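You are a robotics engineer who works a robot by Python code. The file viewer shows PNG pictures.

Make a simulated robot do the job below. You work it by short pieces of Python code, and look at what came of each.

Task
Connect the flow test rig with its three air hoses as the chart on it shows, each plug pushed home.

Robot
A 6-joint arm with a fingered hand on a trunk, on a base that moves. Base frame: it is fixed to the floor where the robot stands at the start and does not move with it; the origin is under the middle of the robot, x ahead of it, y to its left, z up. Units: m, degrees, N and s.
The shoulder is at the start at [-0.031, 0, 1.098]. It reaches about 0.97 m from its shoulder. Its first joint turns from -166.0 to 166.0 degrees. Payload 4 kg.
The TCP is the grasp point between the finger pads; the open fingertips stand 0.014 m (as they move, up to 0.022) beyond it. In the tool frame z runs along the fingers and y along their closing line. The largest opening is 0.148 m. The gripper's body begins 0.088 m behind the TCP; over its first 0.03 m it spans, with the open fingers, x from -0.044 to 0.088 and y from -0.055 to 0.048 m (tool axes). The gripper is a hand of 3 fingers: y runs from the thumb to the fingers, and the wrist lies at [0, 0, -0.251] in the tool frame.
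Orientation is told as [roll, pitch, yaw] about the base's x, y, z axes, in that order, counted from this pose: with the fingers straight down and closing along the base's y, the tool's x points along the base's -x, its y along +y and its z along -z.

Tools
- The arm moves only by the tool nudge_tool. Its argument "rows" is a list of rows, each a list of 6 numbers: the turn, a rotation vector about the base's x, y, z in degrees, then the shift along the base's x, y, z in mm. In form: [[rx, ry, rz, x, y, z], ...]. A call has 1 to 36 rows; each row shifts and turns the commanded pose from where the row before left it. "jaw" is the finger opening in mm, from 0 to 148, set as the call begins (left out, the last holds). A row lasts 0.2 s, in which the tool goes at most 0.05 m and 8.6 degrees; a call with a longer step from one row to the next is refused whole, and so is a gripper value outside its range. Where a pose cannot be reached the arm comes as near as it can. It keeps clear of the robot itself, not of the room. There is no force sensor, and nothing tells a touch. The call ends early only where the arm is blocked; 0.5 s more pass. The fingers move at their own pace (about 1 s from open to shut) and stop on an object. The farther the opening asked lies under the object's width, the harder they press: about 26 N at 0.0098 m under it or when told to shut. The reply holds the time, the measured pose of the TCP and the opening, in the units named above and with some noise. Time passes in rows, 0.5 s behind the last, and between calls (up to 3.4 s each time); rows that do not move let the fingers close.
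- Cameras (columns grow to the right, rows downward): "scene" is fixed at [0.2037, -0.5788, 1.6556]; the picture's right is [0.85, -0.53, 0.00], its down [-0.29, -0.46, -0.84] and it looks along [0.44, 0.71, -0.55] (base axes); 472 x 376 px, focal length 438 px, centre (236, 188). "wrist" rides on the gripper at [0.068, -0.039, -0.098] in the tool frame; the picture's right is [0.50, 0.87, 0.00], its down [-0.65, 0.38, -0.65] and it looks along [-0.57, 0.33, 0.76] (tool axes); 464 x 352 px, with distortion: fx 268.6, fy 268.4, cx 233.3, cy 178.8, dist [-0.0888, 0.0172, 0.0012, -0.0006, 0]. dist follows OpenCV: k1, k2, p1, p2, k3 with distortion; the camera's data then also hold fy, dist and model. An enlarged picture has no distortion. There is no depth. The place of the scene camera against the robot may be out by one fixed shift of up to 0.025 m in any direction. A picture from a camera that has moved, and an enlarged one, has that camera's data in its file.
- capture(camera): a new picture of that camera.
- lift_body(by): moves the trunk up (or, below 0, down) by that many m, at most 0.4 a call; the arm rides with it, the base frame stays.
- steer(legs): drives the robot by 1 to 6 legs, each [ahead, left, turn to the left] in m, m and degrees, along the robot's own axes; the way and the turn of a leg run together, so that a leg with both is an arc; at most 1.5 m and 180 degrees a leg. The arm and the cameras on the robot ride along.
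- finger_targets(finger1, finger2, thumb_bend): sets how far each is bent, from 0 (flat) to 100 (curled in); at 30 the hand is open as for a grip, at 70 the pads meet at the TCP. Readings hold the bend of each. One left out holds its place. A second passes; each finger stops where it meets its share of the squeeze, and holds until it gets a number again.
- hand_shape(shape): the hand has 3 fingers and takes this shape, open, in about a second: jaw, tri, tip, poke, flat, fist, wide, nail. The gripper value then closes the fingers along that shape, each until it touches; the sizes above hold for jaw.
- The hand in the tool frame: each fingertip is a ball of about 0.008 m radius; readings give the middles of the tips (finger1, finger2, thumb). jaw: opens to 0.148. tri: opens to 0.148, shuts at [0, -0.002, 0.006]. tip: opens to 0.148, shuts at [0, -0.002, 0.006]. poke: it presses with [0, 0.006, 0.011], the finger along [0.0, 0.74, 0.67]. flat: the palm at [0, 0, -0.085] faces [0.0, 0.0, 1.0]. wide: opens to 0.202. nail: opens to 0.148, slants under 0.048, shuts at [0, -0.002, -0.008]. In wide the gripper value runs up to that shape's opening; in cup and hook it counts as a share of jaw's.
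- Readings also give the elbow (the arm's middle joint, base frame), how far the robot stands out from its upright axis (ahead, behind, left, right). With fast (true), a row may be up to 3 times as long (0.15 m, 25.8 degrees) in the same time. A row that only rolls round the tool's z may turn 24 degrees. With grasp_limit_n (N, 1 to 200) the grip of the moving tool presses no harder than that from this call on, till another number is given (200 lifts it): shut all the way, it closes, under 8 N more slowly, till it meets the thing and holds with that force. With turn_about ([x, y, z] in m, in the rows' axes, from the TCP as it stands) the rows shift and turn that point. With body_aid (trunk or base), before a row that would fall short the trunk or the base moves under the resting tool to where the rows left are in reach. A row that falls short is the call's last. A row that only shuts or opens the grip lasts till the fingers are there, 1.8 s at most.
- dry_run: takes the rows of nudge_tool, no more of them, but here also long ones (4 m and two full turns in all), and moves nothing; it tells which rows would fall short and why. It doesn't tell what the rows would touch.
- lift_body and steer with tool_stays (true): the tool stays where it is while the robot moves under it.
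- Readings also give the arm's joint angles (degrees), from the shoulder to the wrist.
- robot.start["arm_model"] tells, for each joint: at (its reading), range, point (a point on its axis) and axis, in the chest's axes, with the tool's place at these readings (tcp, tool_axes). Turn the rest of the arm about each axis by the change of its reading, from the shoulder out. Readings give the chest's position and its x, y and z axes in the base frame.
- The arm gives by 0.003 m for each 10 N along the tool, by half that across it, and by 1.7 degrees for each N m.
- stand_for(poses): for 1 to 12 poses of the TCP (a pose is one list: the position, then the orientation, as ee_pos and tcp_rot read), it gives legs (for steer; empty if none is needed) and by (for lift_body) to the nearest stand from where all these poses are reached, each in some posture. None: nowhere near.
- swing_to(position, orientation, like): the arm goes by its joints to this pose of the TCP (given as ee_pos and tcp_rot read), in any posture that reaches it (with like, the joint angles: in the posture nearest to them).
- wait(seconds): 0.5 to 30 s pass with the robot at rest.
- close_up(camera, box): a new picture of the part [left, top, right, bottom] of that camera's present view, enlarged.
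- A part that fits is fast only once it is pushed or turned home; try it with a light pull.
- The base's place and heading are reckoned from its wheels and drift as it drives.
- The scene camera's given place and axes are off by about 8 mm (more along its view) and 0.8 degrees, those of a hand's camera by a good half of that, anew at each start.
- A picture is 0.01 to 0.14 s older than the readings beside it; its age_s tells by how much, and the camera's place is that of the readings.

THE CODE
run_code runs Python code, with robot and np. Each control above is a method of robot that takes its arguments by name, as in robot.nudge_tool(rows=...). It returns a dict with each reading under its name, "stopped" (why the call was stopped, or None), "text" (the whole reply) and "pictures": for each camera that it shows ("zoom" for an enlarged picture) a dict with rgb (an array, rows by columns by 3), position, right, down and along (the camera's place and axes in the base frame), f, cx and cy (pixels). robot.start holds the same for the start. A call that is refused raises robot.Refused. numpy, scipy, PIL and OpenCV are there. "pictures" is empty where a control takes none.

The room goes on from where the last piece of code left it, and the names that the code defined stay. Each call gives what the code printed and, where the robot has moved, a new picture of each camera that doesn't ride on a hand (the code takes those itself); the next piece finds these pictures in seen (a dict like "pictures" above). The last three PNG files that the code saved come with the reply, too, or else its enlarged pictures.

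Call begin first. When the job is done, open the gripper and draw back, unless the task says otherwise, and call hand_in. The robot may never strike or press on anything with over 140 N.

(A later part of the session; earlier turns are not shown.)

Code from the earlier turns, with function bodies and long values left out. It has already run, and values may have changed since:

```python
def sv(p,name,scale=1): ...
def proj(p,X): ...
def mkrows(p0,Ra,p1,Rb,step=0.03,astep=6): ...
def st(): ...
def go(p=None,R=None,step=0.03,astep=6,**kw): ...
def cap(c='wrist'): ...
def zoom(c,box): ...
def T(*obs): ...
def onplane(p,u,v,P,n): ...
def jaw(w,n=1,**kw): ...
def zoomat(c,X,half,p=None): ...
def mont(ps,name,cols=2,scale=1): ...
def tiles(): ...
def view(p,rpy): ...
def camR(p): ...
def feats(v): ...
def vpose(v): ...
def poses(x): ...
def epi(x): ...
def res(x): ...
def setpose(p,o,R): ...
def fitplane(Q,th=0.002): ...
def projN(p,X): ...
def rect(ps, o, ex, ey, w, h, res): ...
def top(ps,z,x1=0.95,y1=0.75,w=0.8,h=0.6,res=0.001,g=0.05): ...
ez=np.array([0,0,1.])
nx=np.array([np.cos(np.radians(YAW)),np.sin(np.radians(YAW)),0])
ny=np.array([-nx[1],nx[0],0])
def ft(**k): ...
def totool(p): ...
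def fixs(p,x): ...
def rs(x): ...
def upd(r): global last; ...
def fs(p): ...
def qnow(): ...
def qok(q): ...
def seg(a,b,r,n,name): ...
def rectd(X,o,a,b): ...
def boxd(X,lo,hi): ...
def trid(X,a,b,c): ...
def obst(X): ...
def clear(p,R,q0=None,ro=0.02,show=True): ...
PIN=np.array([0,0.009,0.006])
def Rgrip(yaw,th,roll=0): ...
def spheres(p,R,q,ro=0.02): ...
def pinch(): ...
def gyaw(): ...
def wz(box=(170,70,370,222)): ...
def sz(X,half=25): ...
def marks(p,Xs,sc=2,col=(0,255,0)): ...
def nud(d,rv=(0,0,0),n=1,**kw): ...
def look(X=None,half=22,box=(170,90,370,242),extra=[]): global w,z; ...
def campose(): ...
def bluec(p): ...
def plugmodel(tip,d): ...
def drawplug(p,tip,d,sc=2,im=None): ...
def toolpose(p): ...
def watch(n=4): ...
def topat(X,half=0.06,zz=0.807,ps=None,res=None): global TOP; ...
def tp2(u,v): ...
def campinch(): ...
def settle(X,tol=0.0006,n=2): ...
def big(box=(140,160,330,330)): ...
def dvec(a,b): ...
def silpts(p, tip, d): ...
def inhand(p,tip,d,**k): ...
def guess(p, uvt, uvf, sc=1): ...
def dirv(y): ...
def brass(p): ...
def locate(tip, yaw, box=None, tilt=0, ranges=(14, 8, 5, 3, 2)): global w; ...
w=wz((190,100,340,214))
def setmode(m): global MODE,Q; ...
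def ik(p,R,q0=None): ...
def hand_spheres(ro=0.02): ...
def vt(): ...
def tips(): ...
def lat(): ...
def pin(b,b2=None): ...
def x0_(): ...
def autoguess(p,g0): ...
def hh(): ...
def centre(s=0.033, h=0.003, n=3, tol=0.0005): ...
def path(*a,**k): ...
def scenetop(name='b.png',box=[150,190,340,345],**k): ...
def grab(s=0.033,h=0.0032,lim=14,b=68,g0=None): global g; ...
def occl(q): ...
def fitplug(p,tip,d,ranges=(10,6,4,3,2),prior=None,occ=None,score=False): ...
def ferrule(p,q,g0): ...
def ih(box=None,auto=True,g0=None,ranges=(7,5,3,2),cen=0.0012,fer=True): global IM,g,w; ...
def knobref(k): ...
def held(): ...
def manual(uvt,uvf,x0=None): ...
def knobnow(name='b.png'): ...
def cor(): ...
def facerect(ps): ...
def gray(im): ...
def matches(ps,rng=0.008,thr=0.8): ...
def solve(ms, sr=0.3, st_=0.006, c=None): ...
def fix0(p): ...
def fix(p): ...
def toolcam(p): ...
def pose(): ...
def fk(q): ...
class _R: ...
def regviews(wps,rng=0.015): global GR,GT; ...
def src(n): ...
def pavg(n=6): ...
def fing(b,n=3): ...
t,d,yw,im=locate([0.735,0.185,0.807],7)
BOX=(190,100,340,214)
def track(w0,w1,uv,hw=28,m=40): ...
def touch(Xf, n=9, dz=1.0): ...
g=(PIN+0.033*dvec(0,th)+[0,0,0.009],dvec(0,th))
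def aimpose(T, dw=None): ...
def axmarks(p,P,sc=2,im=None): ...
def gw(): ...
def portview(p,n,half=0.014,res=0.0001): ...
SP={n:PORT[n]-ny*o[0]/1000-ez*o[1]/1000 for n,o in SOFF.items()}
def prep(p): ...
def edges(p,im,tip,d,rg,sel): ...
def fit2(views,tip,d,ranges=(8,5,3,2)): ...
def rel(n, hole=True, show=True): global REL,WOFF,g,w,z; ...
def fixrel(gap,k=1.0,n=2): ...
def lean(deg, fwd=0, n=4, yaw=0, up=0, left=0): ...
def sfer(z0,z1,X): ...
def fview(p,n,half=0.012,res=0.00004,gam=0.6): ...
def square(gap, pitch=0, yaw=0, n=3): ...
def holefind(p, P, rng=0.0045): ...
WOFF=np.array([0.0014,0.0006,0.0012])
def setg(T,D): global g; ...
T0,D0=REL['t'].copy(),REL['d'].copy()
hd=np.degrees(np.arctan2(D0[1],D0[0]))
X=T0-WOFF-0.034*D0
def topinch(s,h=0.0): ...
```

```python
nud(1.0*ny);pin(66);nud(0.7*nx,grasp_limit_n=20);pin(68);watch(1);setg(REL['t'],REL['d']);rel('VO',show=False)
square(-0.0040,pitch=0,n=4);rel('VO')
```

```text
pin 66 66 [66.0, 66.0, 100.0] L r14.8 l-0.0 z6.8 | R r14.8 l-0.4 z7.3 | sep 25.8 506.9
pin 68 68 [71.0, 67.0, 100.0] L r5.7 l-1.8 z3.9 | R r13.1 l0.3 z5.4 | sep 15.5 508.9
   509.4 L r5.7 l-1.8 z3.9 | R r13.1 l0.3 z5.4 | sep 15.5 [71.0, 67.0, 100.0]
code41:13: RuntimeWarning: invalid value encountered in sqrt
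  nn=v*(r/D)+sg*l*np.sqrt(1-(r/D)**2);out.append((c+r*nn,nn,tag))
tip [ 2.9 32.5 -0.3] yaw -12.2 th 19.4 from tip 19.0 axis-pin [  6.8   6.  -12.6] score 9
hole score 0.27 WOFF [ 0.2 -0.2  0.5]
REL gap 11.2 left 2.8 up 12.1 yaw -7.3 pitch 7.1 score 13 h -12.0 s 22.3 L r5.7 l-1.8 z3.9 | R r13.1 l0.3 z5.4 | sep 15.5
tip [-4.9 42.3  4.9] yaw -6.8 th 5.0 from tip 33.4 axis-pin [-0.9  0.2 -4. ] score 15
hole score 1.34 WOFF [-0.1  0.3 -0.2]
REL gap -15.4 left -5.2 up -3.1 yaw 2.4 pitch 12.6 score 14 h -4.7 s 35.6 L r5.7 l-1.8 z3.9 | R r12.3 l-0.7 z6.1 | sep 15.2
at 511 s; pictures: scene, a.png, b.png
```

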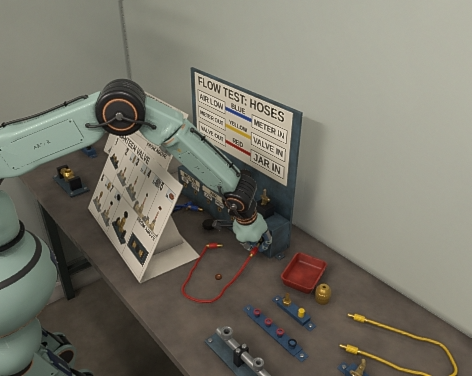

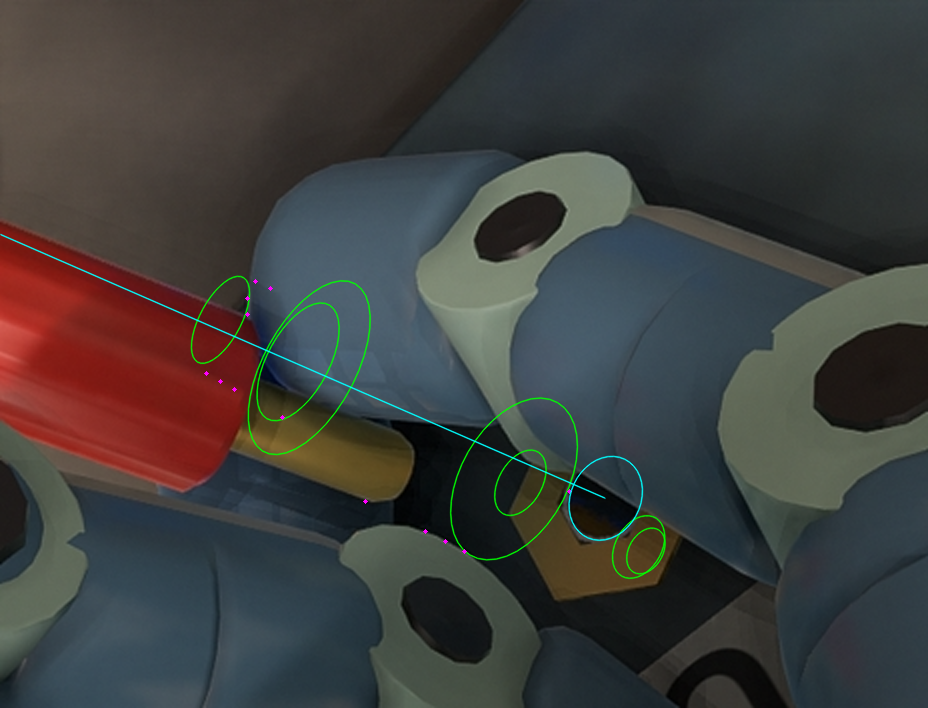

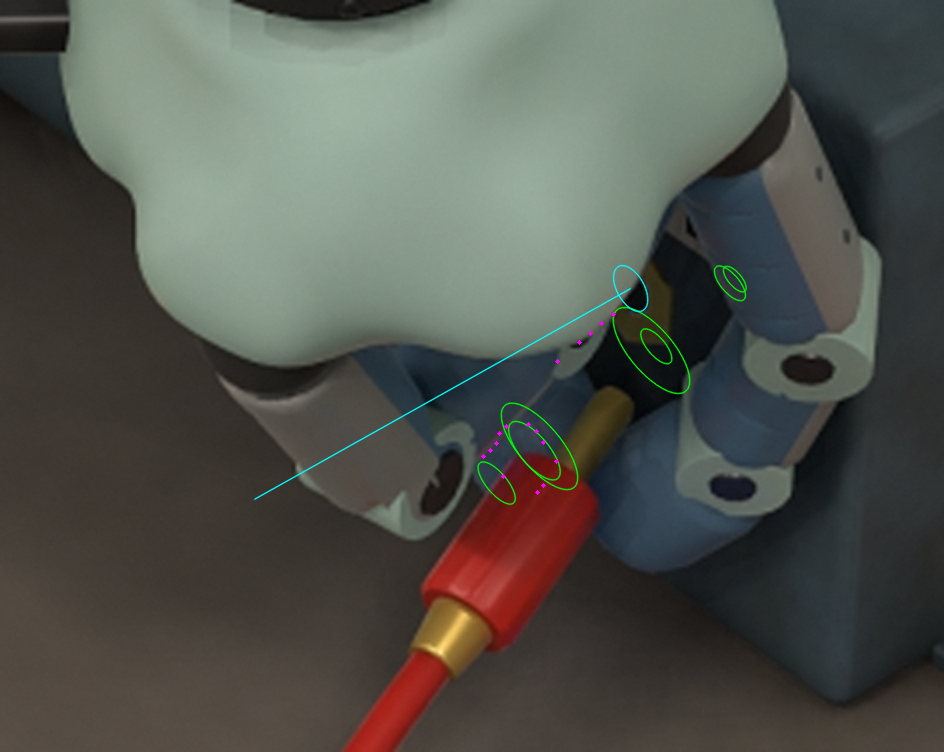

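```python
print(campinch(),gyaw())
nud(-45*nx+[0,0,-4],n=9,grasp_limit_n=14)
sv(sz(pinch()-0.02*nx,30),'a.png',2);print(campinch())
```

```text
[0.7925 0.2257 0.833 ] 19.7393297103834
[0.747  0.219  0.8289]
at 513 s; pictures: scene, a.png
```

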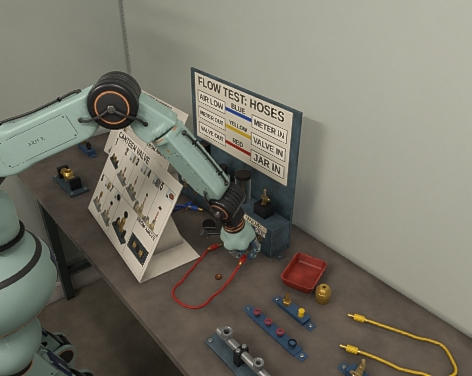

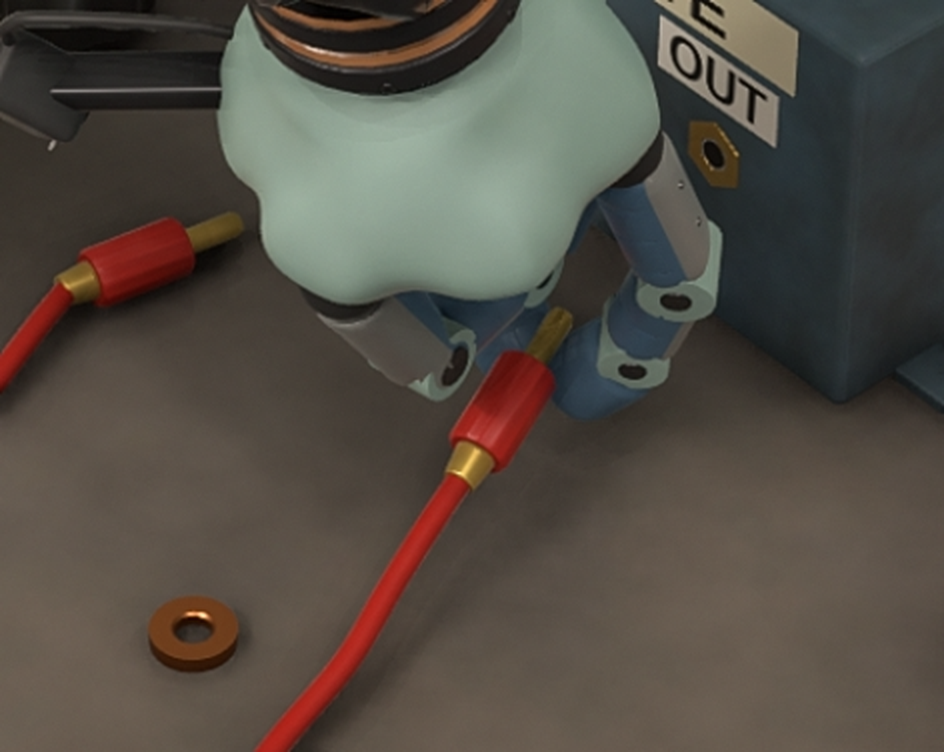

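```python
nud([0,0,-13],n=4);fing(58);watch(1)
path([([0.735,0.215,0.86],Rgrip(12,13))],step=0.01)
scenetop();sv(cap(),'a.png',2)
```

```text
pin 58 58 [62.0, 59.0, 100.0] L r24.4 l-0.1 z4.1 | R r28.5 l-0.2 z4.8 | sep 45.9 515.9
pin 58 58 [57.0, 57.0, 100.0] L r33.2 l1.1 z5.4 | R r31.9 l0.3 z5.7 | sep 56.8 516.9
   517.4 L r33.2 l1.1 z5.4 | R r31.9 l0.3 z5.7 | sep 56.8 [57.0, 57.0, 100.0]
rows 5 q end [ 36.  50.  87.  22.  30. -55.]  {'table': (19, 'tip')}
pinch [0.736  0.2169 0.8594] yaw 12.0 j [35.4, 49.7, 0.0, 87.6, 21.8, 29.6, -55.3] t 518.9
at 519 s; pictures: scene, b.png, a.png
```

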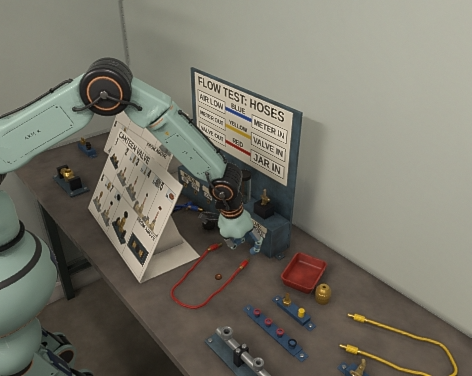

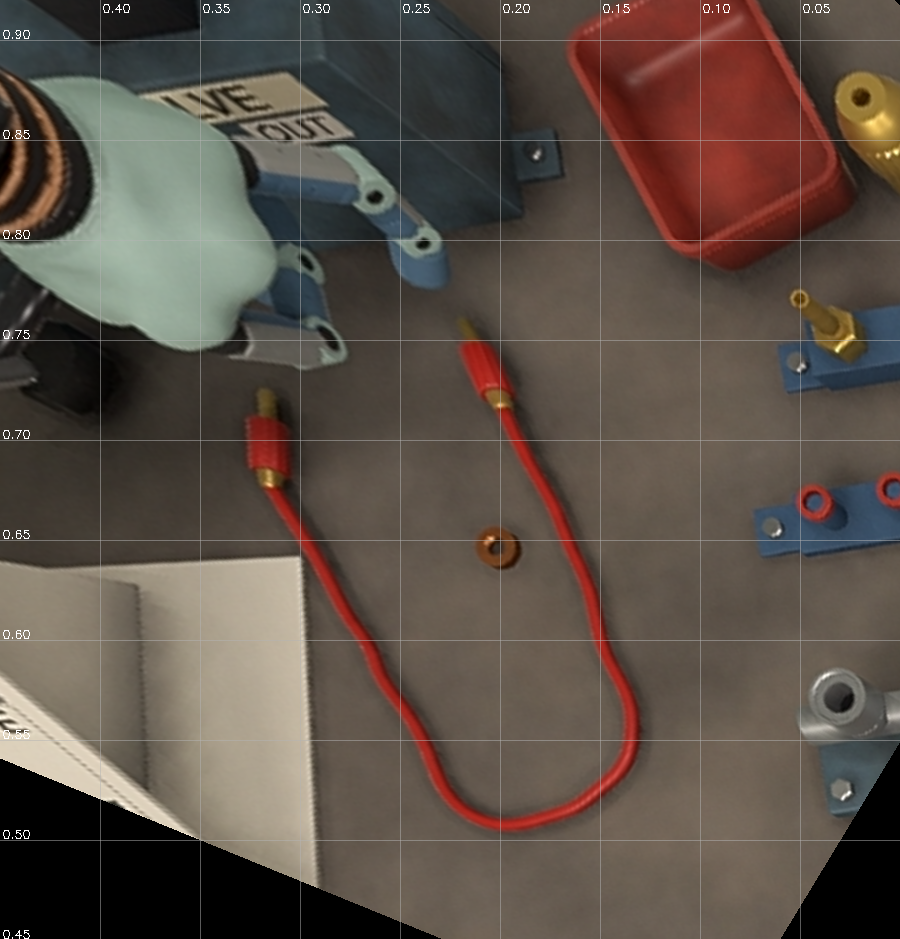

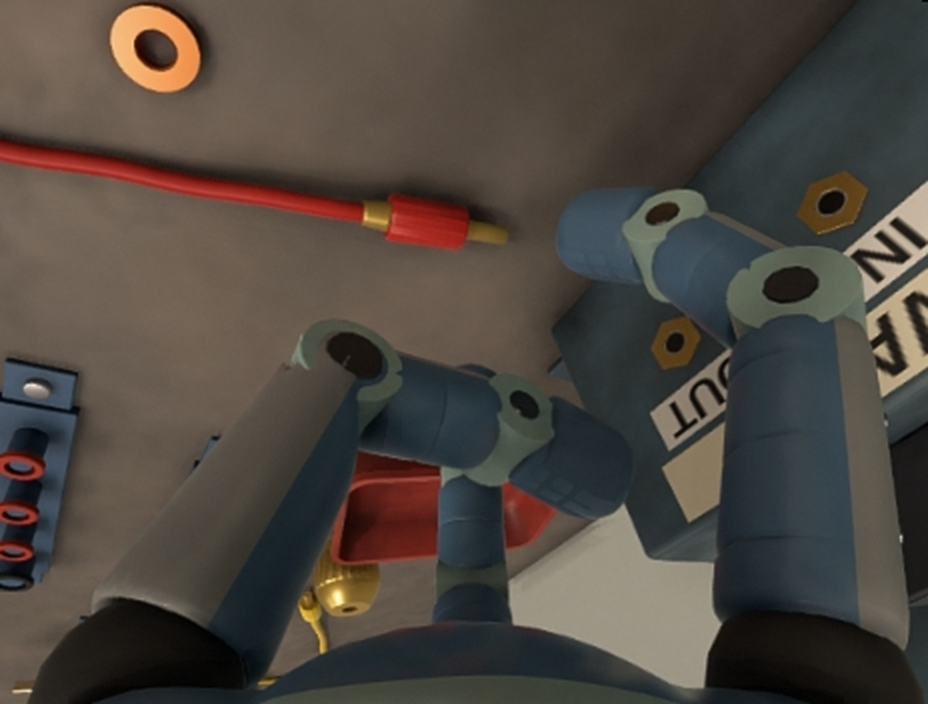

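```python
def prepick(tip,yaw,th,s=0.033,dy=0.0,zh=0.85):
    global g,t,d,yw
    t,d,yw,im=locate(tip,yaw);fing(63)
    X=t-s*d;path([([X[0],X[1],zh],Rgrip(yw+dy,th)),([X[0],X[1],0.83],Rgrip(yw+dy,th))],step=0.015)
    t,d,yw,im=locate(t,yw,ranges=(8,5,3,2));X=t-s*d
    path([([X[0],X[1],0.817],Rgrip(yw+dy,th))],step=0.008)
    th=np.radians(th);g=(PIN+s*dvec(0,th)+[0,0,0.010],dvec(0,th))
    centre(s=s,h=0.0075,n=2)
    p,R=toolpose(w);lost=touch(p+R@(g[0]-0.044*g[1]));ih(cen=None);print(hh(),lat());return lost
lost=prepick([0.757,0.216,0.807],24,16,s=0.034)
sv({'rgb':IM},'a.png');sv(sz(pinch(),18),'b.png',2)
```

```text
tip [0.7554 0.2163 0.8069] yaw 24.9 tilt 0.5 e 42.62
pin 63 63 [63.0, 63.0, 100.0] L r22.2 l-0.5 z6.3 | R r20.0 l0.1 z5.6 | sep 36.3 519.9
rows 5 q end [ 39.  54.  86.  33.  31. -81.]  {'table': (23, 'tip')}
pinch [0.7229 0.2017 0.8286] yaw 24.9 j [39.1, 53.8, 0.0, 86.2, 33.0, 30.8, -81.4] t 521.4
tip [0.7549 0.2162 0.8078] yaw 25.0 tilt 0.8 e 36.78
rows 2 q end [ 39.  55.  86.  34.  30. -82.]  {'table': (10, 'tip')}
pinch [0.7246 0.2021 0.8168] yaw 24.9 j [39.0, 55.3, 0.0, 85.5, 33.5, 30.2, -81.9] t 522.1
tip [ 0.1 38.6 25.6] yaw 0.5 th 14.8 from tip 33.6 axis-pin [-0.2 -2.9 10.9] score 37
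   err [-0.5 -0.1 -3.4]
tip [ 0.2 39.5 22.1] yaw -0.5 th 16.6 from tip 33.8 axis-pin [ 0.5 -1.9  6.4] score 41
   err [-0.4  0.4  0.7]
  step 0 moved 1.38 side -0.05 sc 0.99 [0.7241 0.2026 0.8132]
  step 1 moved 0.98 side 0.01 sc 0.99 [0.7246 0.2024 0.8134]
  step 2 moved 0.96 side 0.02 sc 0.99 [0.723  0.2018 0.8121]
  step 3 moved 2.07 side 0.30 sc 0.99 [0.7228 0.203  0.8105]
  step 4 moved 0.04 side -0.16 sc 0.99 [0.7233 0.2015 0.8106]
tip [ 0.1 41.3 17.9] yaw 0.5 th 15.1 from tip 34.3 axis-pin [-0.2 -0.8  2.9] score 39
h 3.4 s 32.5 L r22.2 l-0.5 z6.3 | R r20.0 l0.1 z5.6 | sep 36.3
at 526 s; pictures: scene, a.png, b.png
```

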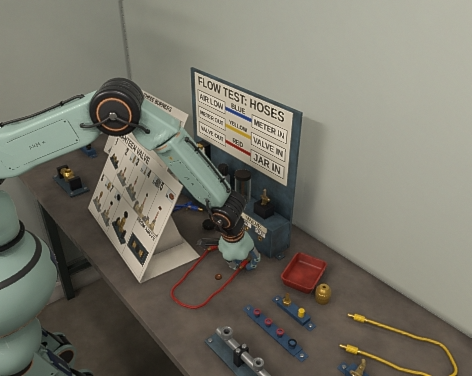

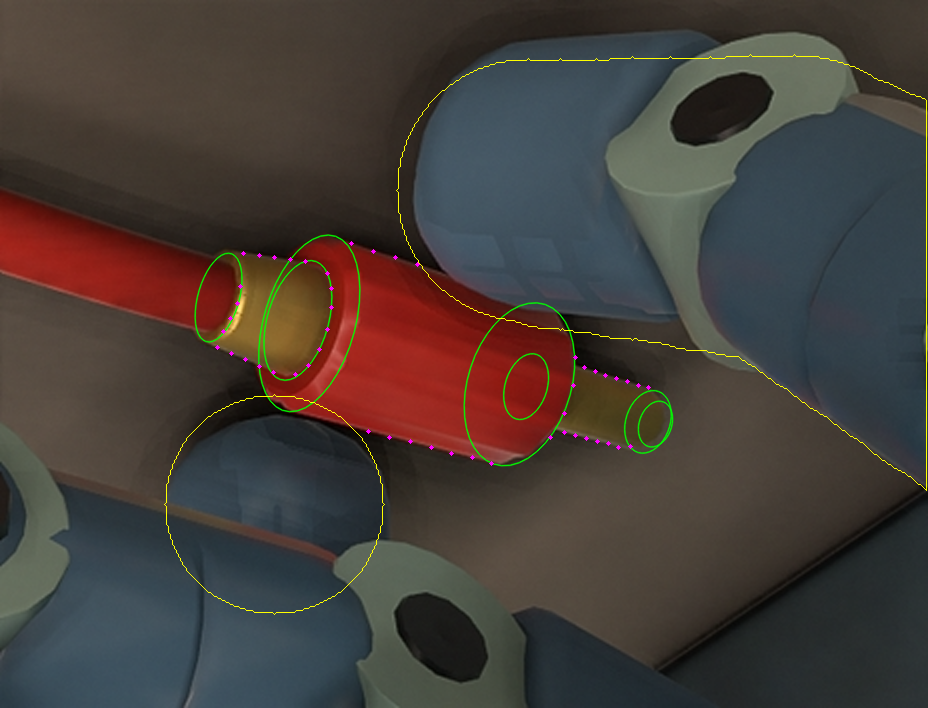

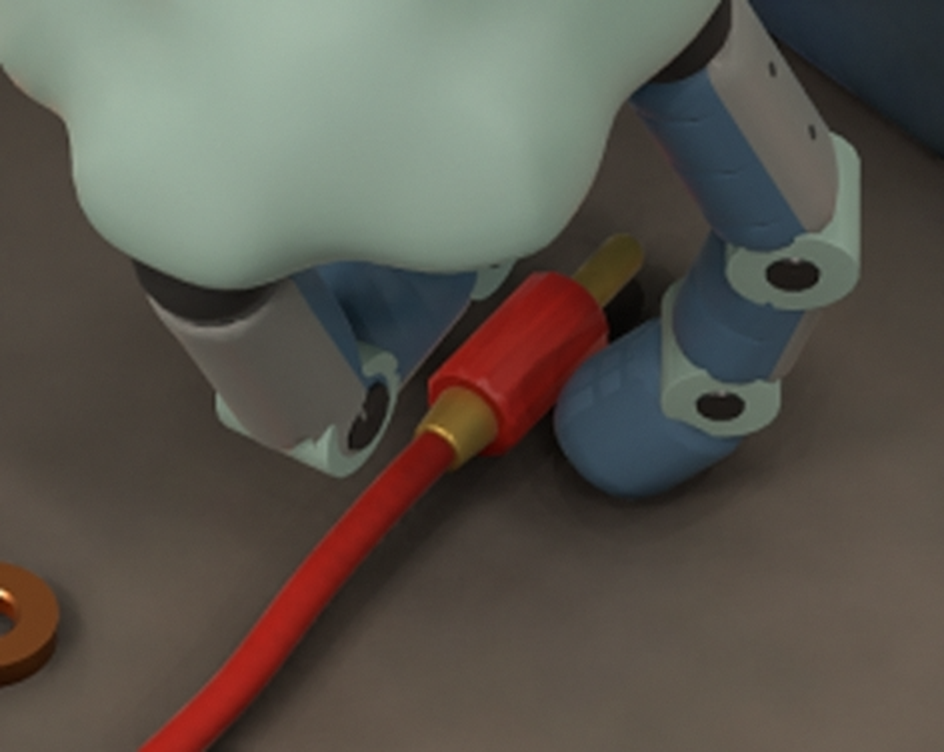

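```python
def rise(target=0.7,first=1.4):
    w0=wz(BOX);p,R=toolpose(w0);Xf=p+R@(g[0]-0.044*g[1]);uv=proj(w0,Xf);ex=proj(w0,Xf-[0,0,0.001])-uv;st_=first
    for k in range(4):
        nud([0,0,st_]);dl,sc=track(w0,wz(BOX),uv);up=dl@ex/(ex@ex);print('  risen %.2f'%up)
        if abs(up-target)<0.35:break
        st_=float(np.clip(target-up,-1,0.7))
def dopinch(b=68,lim=14,lift=10):
    nud([0,0,0],grasp_limit_n=lim)
    pin(65.5);ih();print('   ',hh())
    pin(b);watch(1);ih();print('   ',hh());I1=IM
    nud([0,0,lift],n=3);watch(1);ih();print('   ',hh(),campinch())
    mont([I1,IM],'a.png',scale=0.8)
rise();dopinch()
```

```text
risen 1.44
  risen 0.33
  risen 0.49
pin 65.5 65.5 [65.0, 65.0, 100.0] L r17.1 l0.0 z5.7 | R r17.7 l-0.4 z5.3 | sep 30.3 528.3
tip [-0.2 40.7 19.4] yaw 0.2 th 15.4 from tip 34.2 axis-pin [-0.4 -1.2  4.3] score 31
    h 4.7 s 34.8
pin 68 68 [67.0, 66.0, 100.0] L r13.4 l0.4 z7.2 | R r14.9 l0.0 z8.6 | sep 24.8 529.4
   529.9 L r13.4 l1.5 z5.7 | R r14.7 l0.1 z7.2 | sep 25.1 [67.0, 66.0, 100.0]
tip [-0.2 38.9 20.9] yaw 0.1 th 17.8 from tip 33.0 axis-pin [-0.3 -1.5  4.8] score 20
    h 3.6 s 35.3
   531.3 L r13.2 l1.4 z6.1 | R r14.5 l-1.0 z6.5 | sep 25.2 [67.0, 66.0, 100.0]
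tip [ 0.5 38.6 21.5] yaw 1.6 th 17.5 from tip 32.9 axis-pin [-0.3 -1.8  5.6] score 17
    h 4.5 s 35.8 [0.7237 0.2033 0.8221]
at 531 s; pictures: scene, a.png
```

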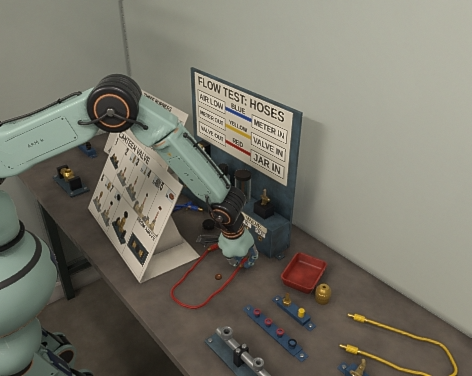

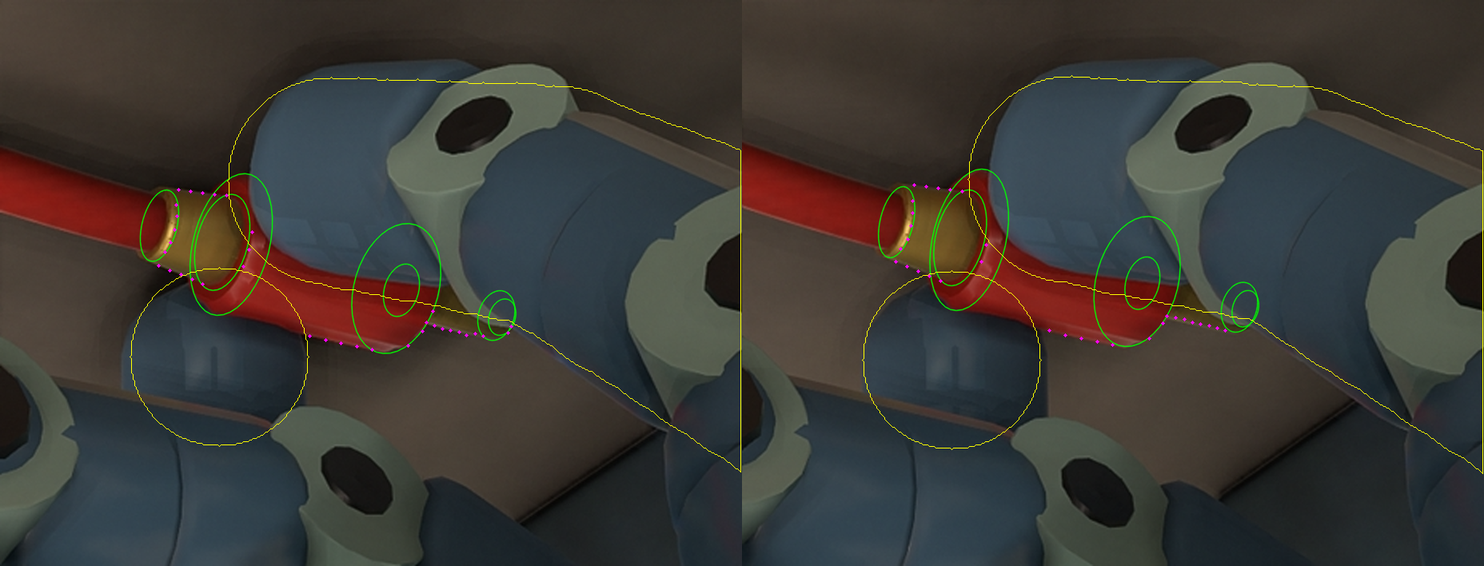

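```python
nud([0,0,34],n=7);ih();print(hh(),lat())
X,R,a=aimpose(SP['VO']-0.016*nx);print(X,a)
path([(X,R)],step=0.006,astep=2);watch(1);WOFF=np.array([0.0007,0.0003,0.0005]);rel('VO')
```

```text
tip [ 0.1 39.5 20.5] yaw 1.5 th 14.7 from tip 33.2 axis-pin [-0.8 -1.6  6.1] score 24
h 5.1 s 36.1 L r13.2 l1.4 z6.1 | R r14.5 l-1.0 z6.5 | sep 25.2
[0.7571 0.2275 0.8544] [ 7.2064 14.6767]
rows 9 q end [ 33.  51.  85.  22.  28. -49.]  {'rigbox': (30, 'thumb')}
pinch [0.7568 0.2282 0.8535] yaw 7.3 j [33.4, 51.1, 0.0, 85.6, 22.1, 28.0, -48.8] t 535.3
   535.8 L r13.2 l1.4 z6.1 | R r14.5 l-1.0 z6.5 | sep 25.2 [67.0, 66.0, 100.0]
tip [ 1.8 38.6 19.7] yaw 3.2 th 15.5 from tip 32.2 axis-pin [ 0.1 -1.4  5. ] score 19
hole score 0.90 WOFF [0.8 0.9 0.6]
REL gap 13.6 left 1.3 up -0.1 yaw 3.4 pitch 2.0 score 38 h 7.1 s 37.3 L r13.2 l1.4 z6.1 | R r14.5 l-1.0 z6.5 | sep 25.2
at 536 s; pictures: scene, a.png, b.png
```

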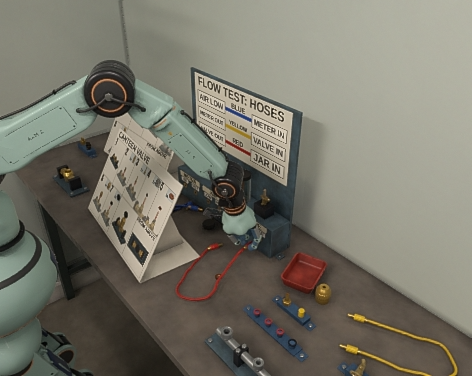

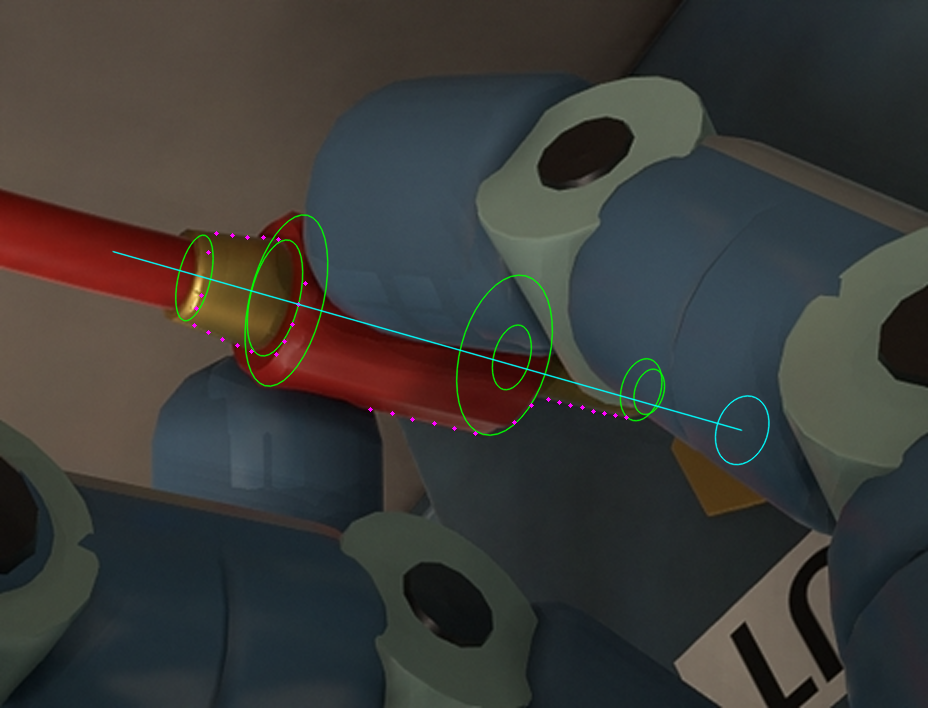

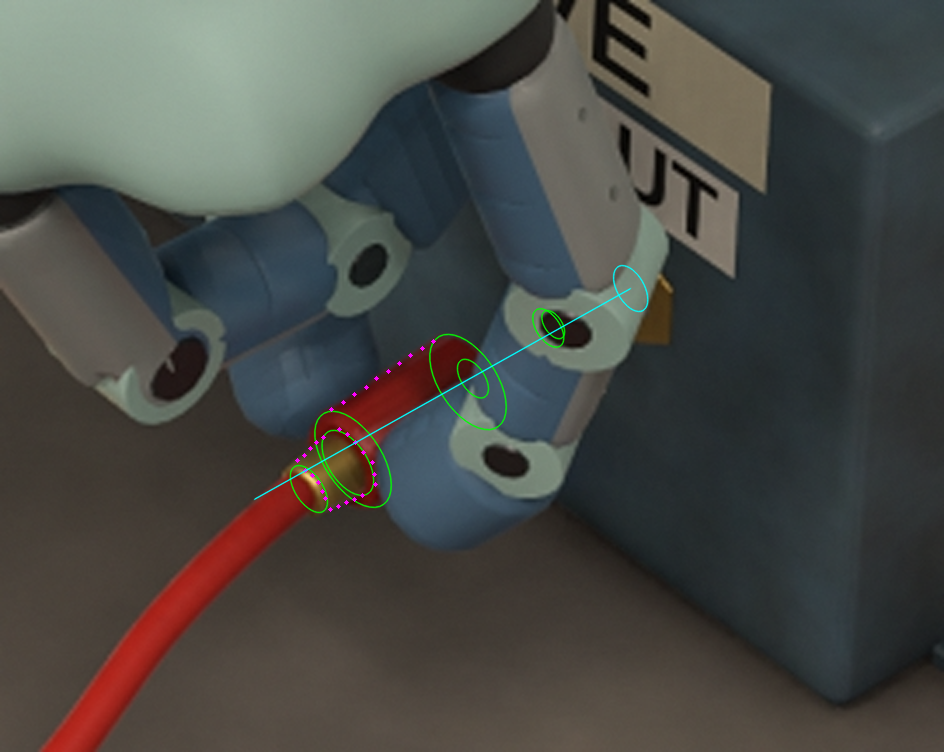

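```python
def sane(lim=0.004,a=6):
    if abs(REL['left'])>lim or abs(REL['up'])>lim or abs(REL['yaw'])>a or abs(REL['pitch'])>a or not 22.5<np.linalg.norm(vt()[0]-vt()[1])*1e3<28: raise RuntimeError('check failed')
square(0.005,n=4);rel('VO',show=False);sane()
square(0.0015,n=2);rel('VO');sane()
```

```text
tip [ 3.  38.9 18.3] yaw 5.9 th 12.0 from tip 31.9 axis-pin [-0.2 -1.2  5.6] score 24
hole score 0.93 WOFF [1.3 1.2 0.7]
REL gap 6.6 left -0.1 up -0.5 yaw 0.4 pitch 0.4 score 43 h 7.3 s 36.3 L r13.2 l1.4 z6.1 | R r14.5 l-1.0 z6.5 | sep 25.2
tip [ 3.5 39.1 17.9] yaw 6.9 th 11.1 from tip 32.0 axis-pin [-0.3 -1.1  5.8] score 23
hole score 1.03 WOFF [0.6 1.  0.1]
REL gap 1.3 left 0.7 up 0.4 yaw 0.2 pitch 0.3 score 41 h 7.0 s 36.2 L r12.1 l1.2 z5.7 | R r14.5 l-1.0 z6.5 | sep 24.3
at 538 s; pictures: scene, a.png, b.png
```

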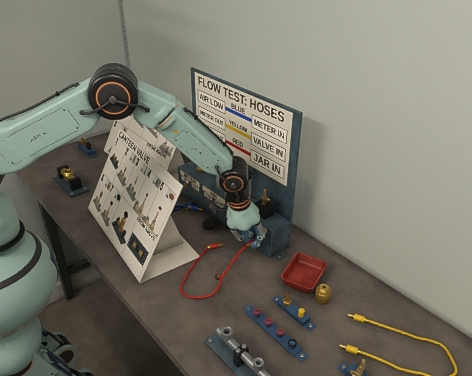

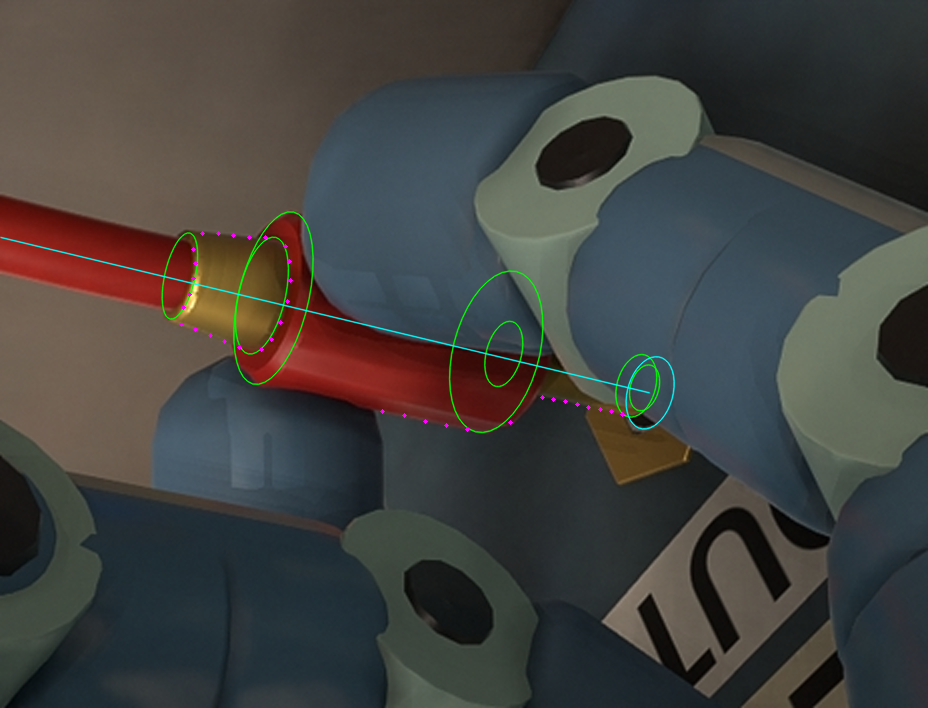

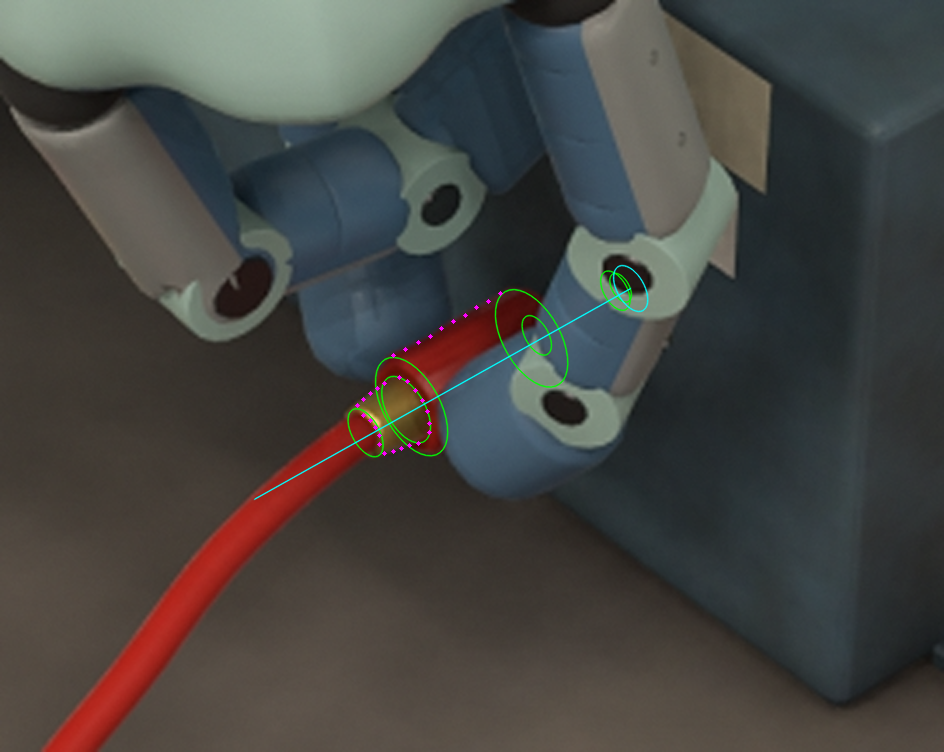

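```python
nud(7*nx-0.5*ny-0.2*ez,n=3);rel('VO');print('     pinch to face %.1f'%((SP['VO']-WOFF-campinch())@nx*1e3))
```

```text
tip [ 3.8 37.8 17.9] yaw 7.7 th 11.6 from tip 30.8 axis-pin [-0.2 -1.1  5.7] score 18
hole score 0.99 WOFF [ 0.2  1.3 -0.5]
REL gap -3.7 left 0.1 up 0.2 yaw 1.1 pitch -0.1 score 37 h 5.6 s 35.0 L r11.5 l1.9 z6.3 | R r14.5 l-1.0 z6.5 | sep 24.1
     pinch to face 27.6
at 539 s; pictures: scene, a.png, b.png
```

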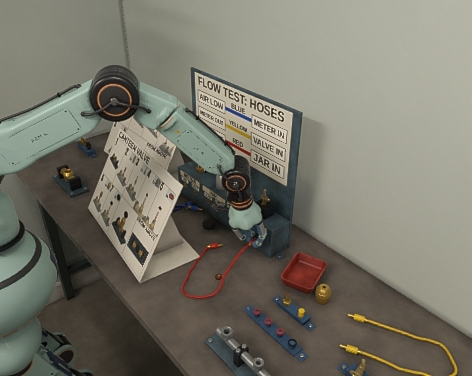

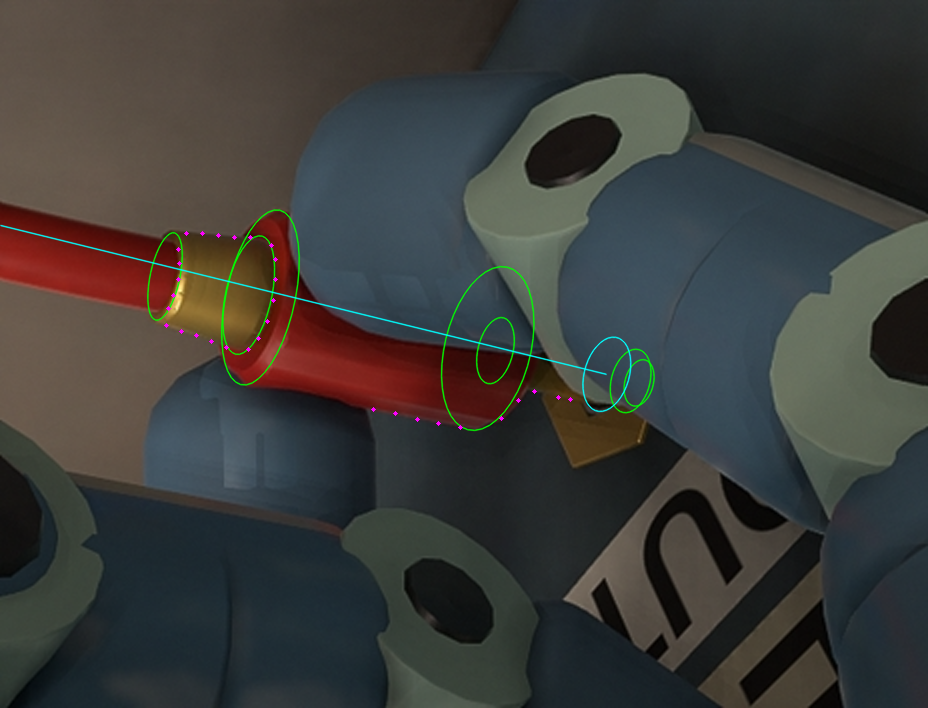

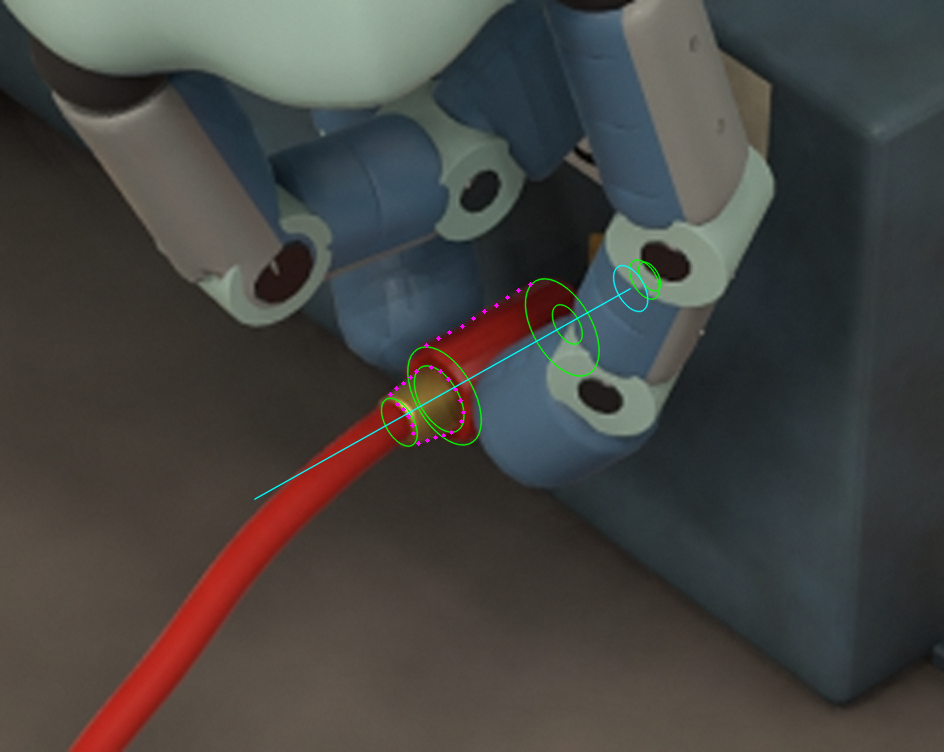

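```python
for k in range(3):
    nud(2*nx+0.3*ez);rel('VO');print('     pinch to face %.1f'%((SP['VO']-WOFF-campinch())@nx*1e3))
    if np.linalg.norm(vt()[0]-vt()[1])<0.0215 or abs(REL['pitch'])>4:break
```

```text
tip [ 3.6 36.9 17.1] yaw 7.7 th 10.8 from tip 29.7 axis-pin [-0.3 -1.   5.5] score 19
hole score 0.95 WOFF [ 0.2  0.8 -0.3]
REL gap -4.3 left 0.0 up 0.4 yaw 0.5 pitch 0.7 score 39 h 6.2 s 35.9 L r10.3 l2.7 z6.0 | R r13.8 l-2.7 z6.8 | sep 23.7
     pinch to face 26.4
tip [ 3.1 35.  17.8] yaw 7.4 th 11.5 from tip 28.1 axis-pin [-0.4 -1.2  6.2] score 18
hole score 1.02 WOFF [0.9 0.4 0.7]
REL gap -4.7 left 0.1 up 0.0 yaw 0.9 pitch 0.2 score 36 h 6.8 s 34.6 L r9.8 l2.8 z4.7 | R r13.2 l-3.1 z7.2 | sep 23.1
     pinch to face 24.1
tip [ 6.  33.1 16.4] yaw 10.1 th 9.2 from tip 26.1 axis-pin [ 1.5 -1.3  6.2] score 18
hole score 1.01 WOFF [-0.  -0.2  0.1]
REL gap -4.7 left 0.0 up 0.3 yaw 0.7 pitch 3.1 score 34 h 9.1 s 33.5 L r11.0 l4.1 z5.3 | R r13.0 l-3.5 z5.7 | sep 24.6
     pinch to face 23.1
at 540 s; pictures: scene, a.png, b.png
```

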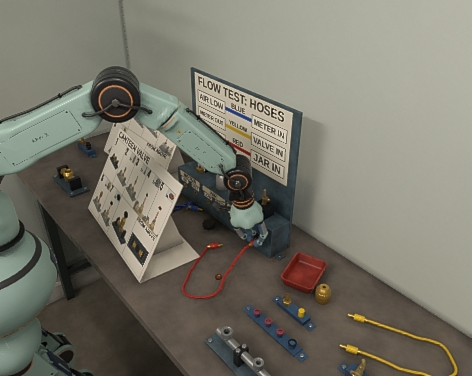

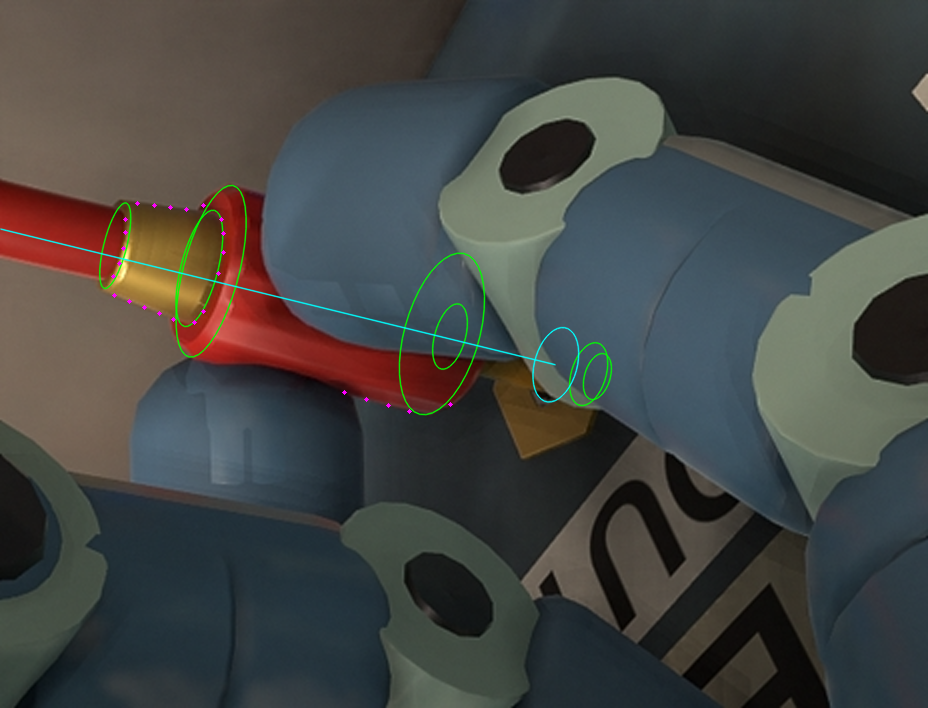

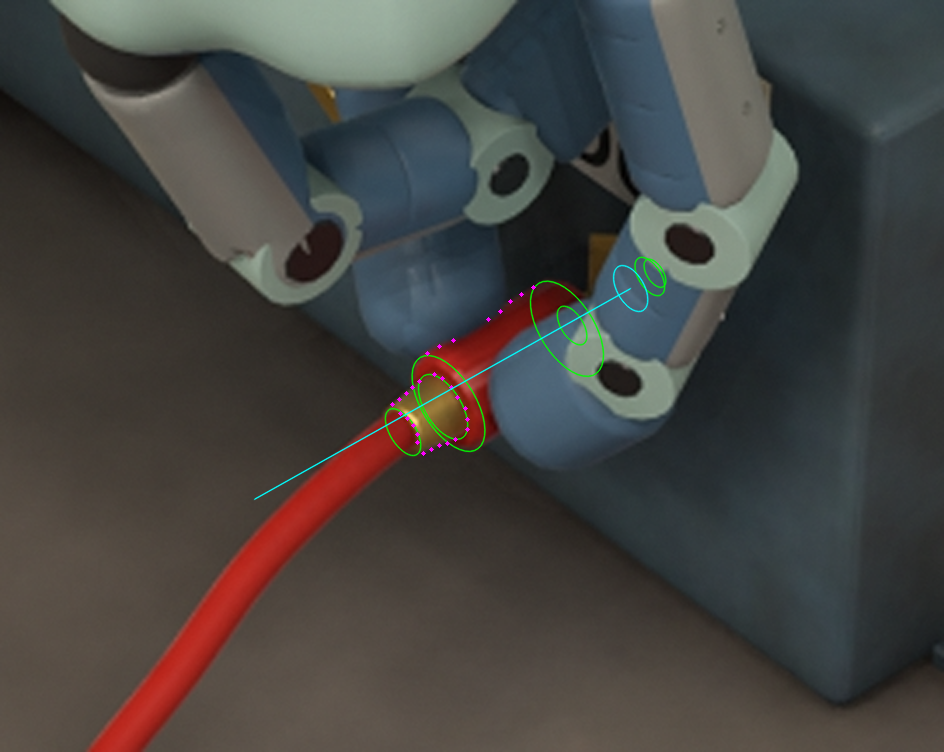

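```python
T0,D0=REL['t'].copy(),REL['d'].copy()
nud(-3*nx);pin(62);nud(-8*nx,n=2)
D0=nx+0.1*ez;D0/=np.linalg.norm(D0)
path([(T0-WOFF-0.048*D0+[0,0,0.006],Rgrip(8.7,16))],step=0.005,astep=3)
setg(T0,D0);rel('VO')
```

```text
pin 62 62 [62.0, 62.0, 100.0] L r22.5 l0.4 z6.4 | R r22.3 l0.3 z6.4 | sep 38.9 542.2
rows 3 q end [ 34.  52.  85.  25.  27. -53.]  {'rigbox': (25, 'thumb')}
pinch [0.7619 0.2283 0.8492] yaw 8.8 j [33.4, 52.0, 0.0, 85.1, 24.1, 27.1, -52.2] t 543.9
tip [ 0.8 53.8 18.1] yaw 2.2 th 11.1 from tip 46.3 axis-pin [-0.9 -0.6  3.2] score 40
hole score 1.89 WOFF [1.1 1.7 0.6]
REL gap -4.7 left 0.4 up 0.6 yaw 2.7 pitch 5.7 score 51 h 5.3 s 45.5 L r22.5 l0.4 z6.4 | R r22.3 l0.3 z6.4 | sep 38.9
at 544 s; pictures: scene, a.png, b.png
```

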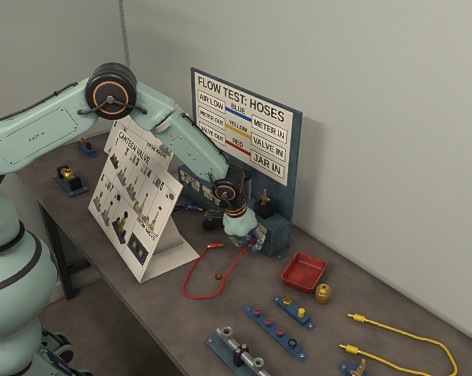

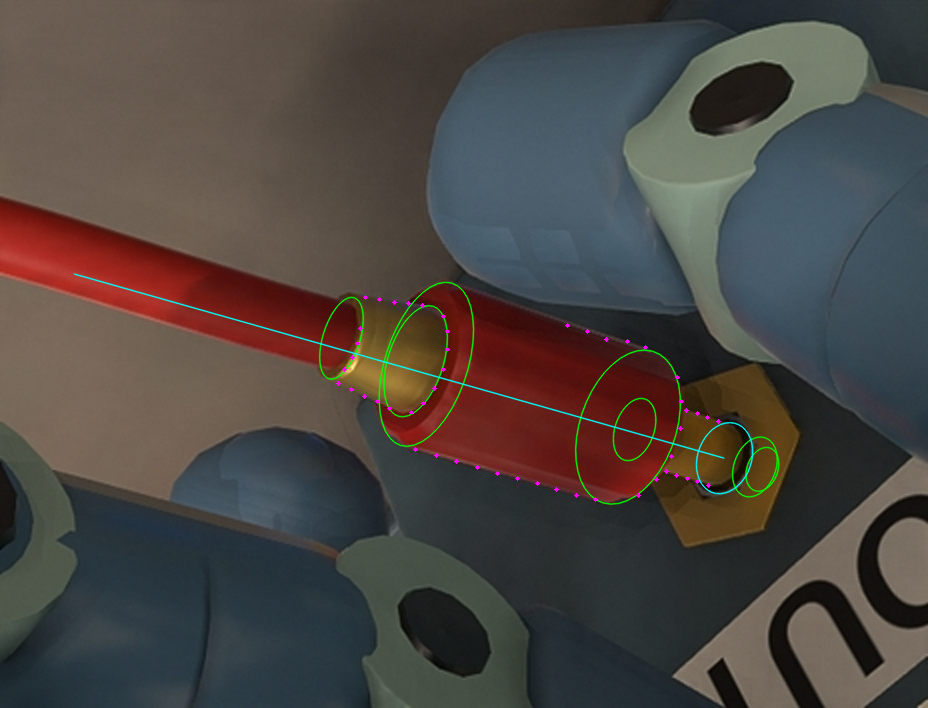

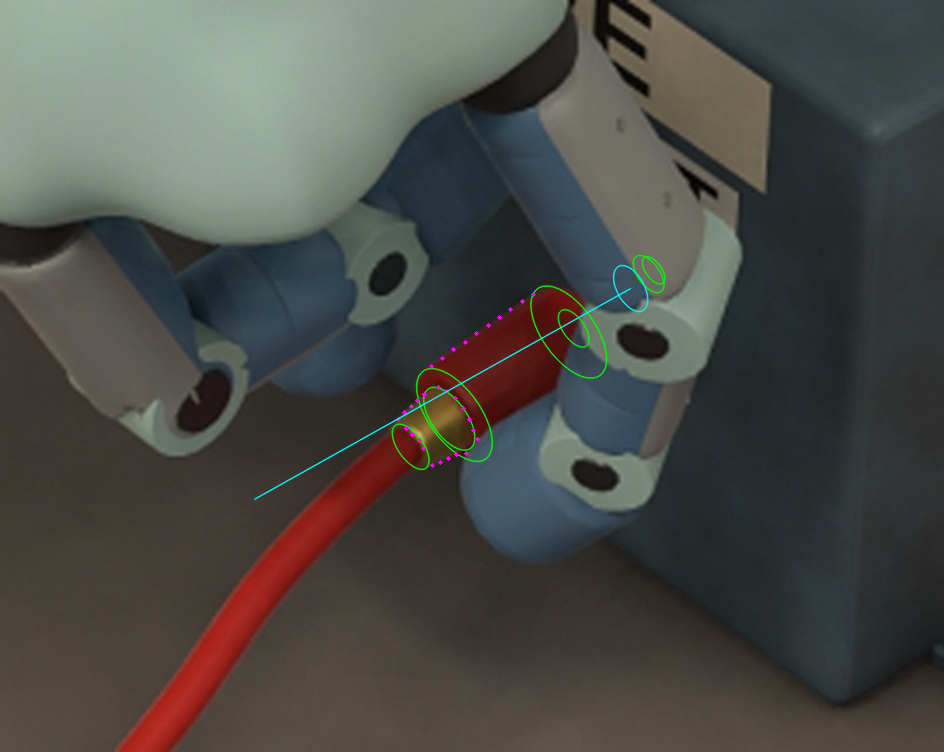

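```python
nud(-2*nx-1.2*ny-1.0*ez);pin(65);pin(66.7);setg(REL['t'],REL['d']);rel('VO')
```

```text
pin 65 65 [65.0, 65.0, 100.0] L r17.4 l-0.3 z5.8 | R r17.4 l0.7 z6.4 | sep 29.6 545.4
pin 66.7 66.7 [66.0, 66.0, 100.0] L r15.6 l-0.9 z6.0 | R r15.4 l0.6 z5.9 | sep 26.1 546.3
tip [ 2.1 56.3 17.5] yaw 2.5 th 10.8 from tip 48.6 axis-pin [ 0.1 -0.5  2.5] score 25
hole score 1.12 WOFF [1.  0.7 1. ]
REL gap -5.0 left 0.2 up 0.8 yaw 2.4 pitch 6.6 score 37 h 5.2 s 51.0 L r15.6 l-0.9 z6.0 | R r15.4 l0.6 z5.9 | sep 26.1
at 546 s; pictures: scene, a.png, b.png
```

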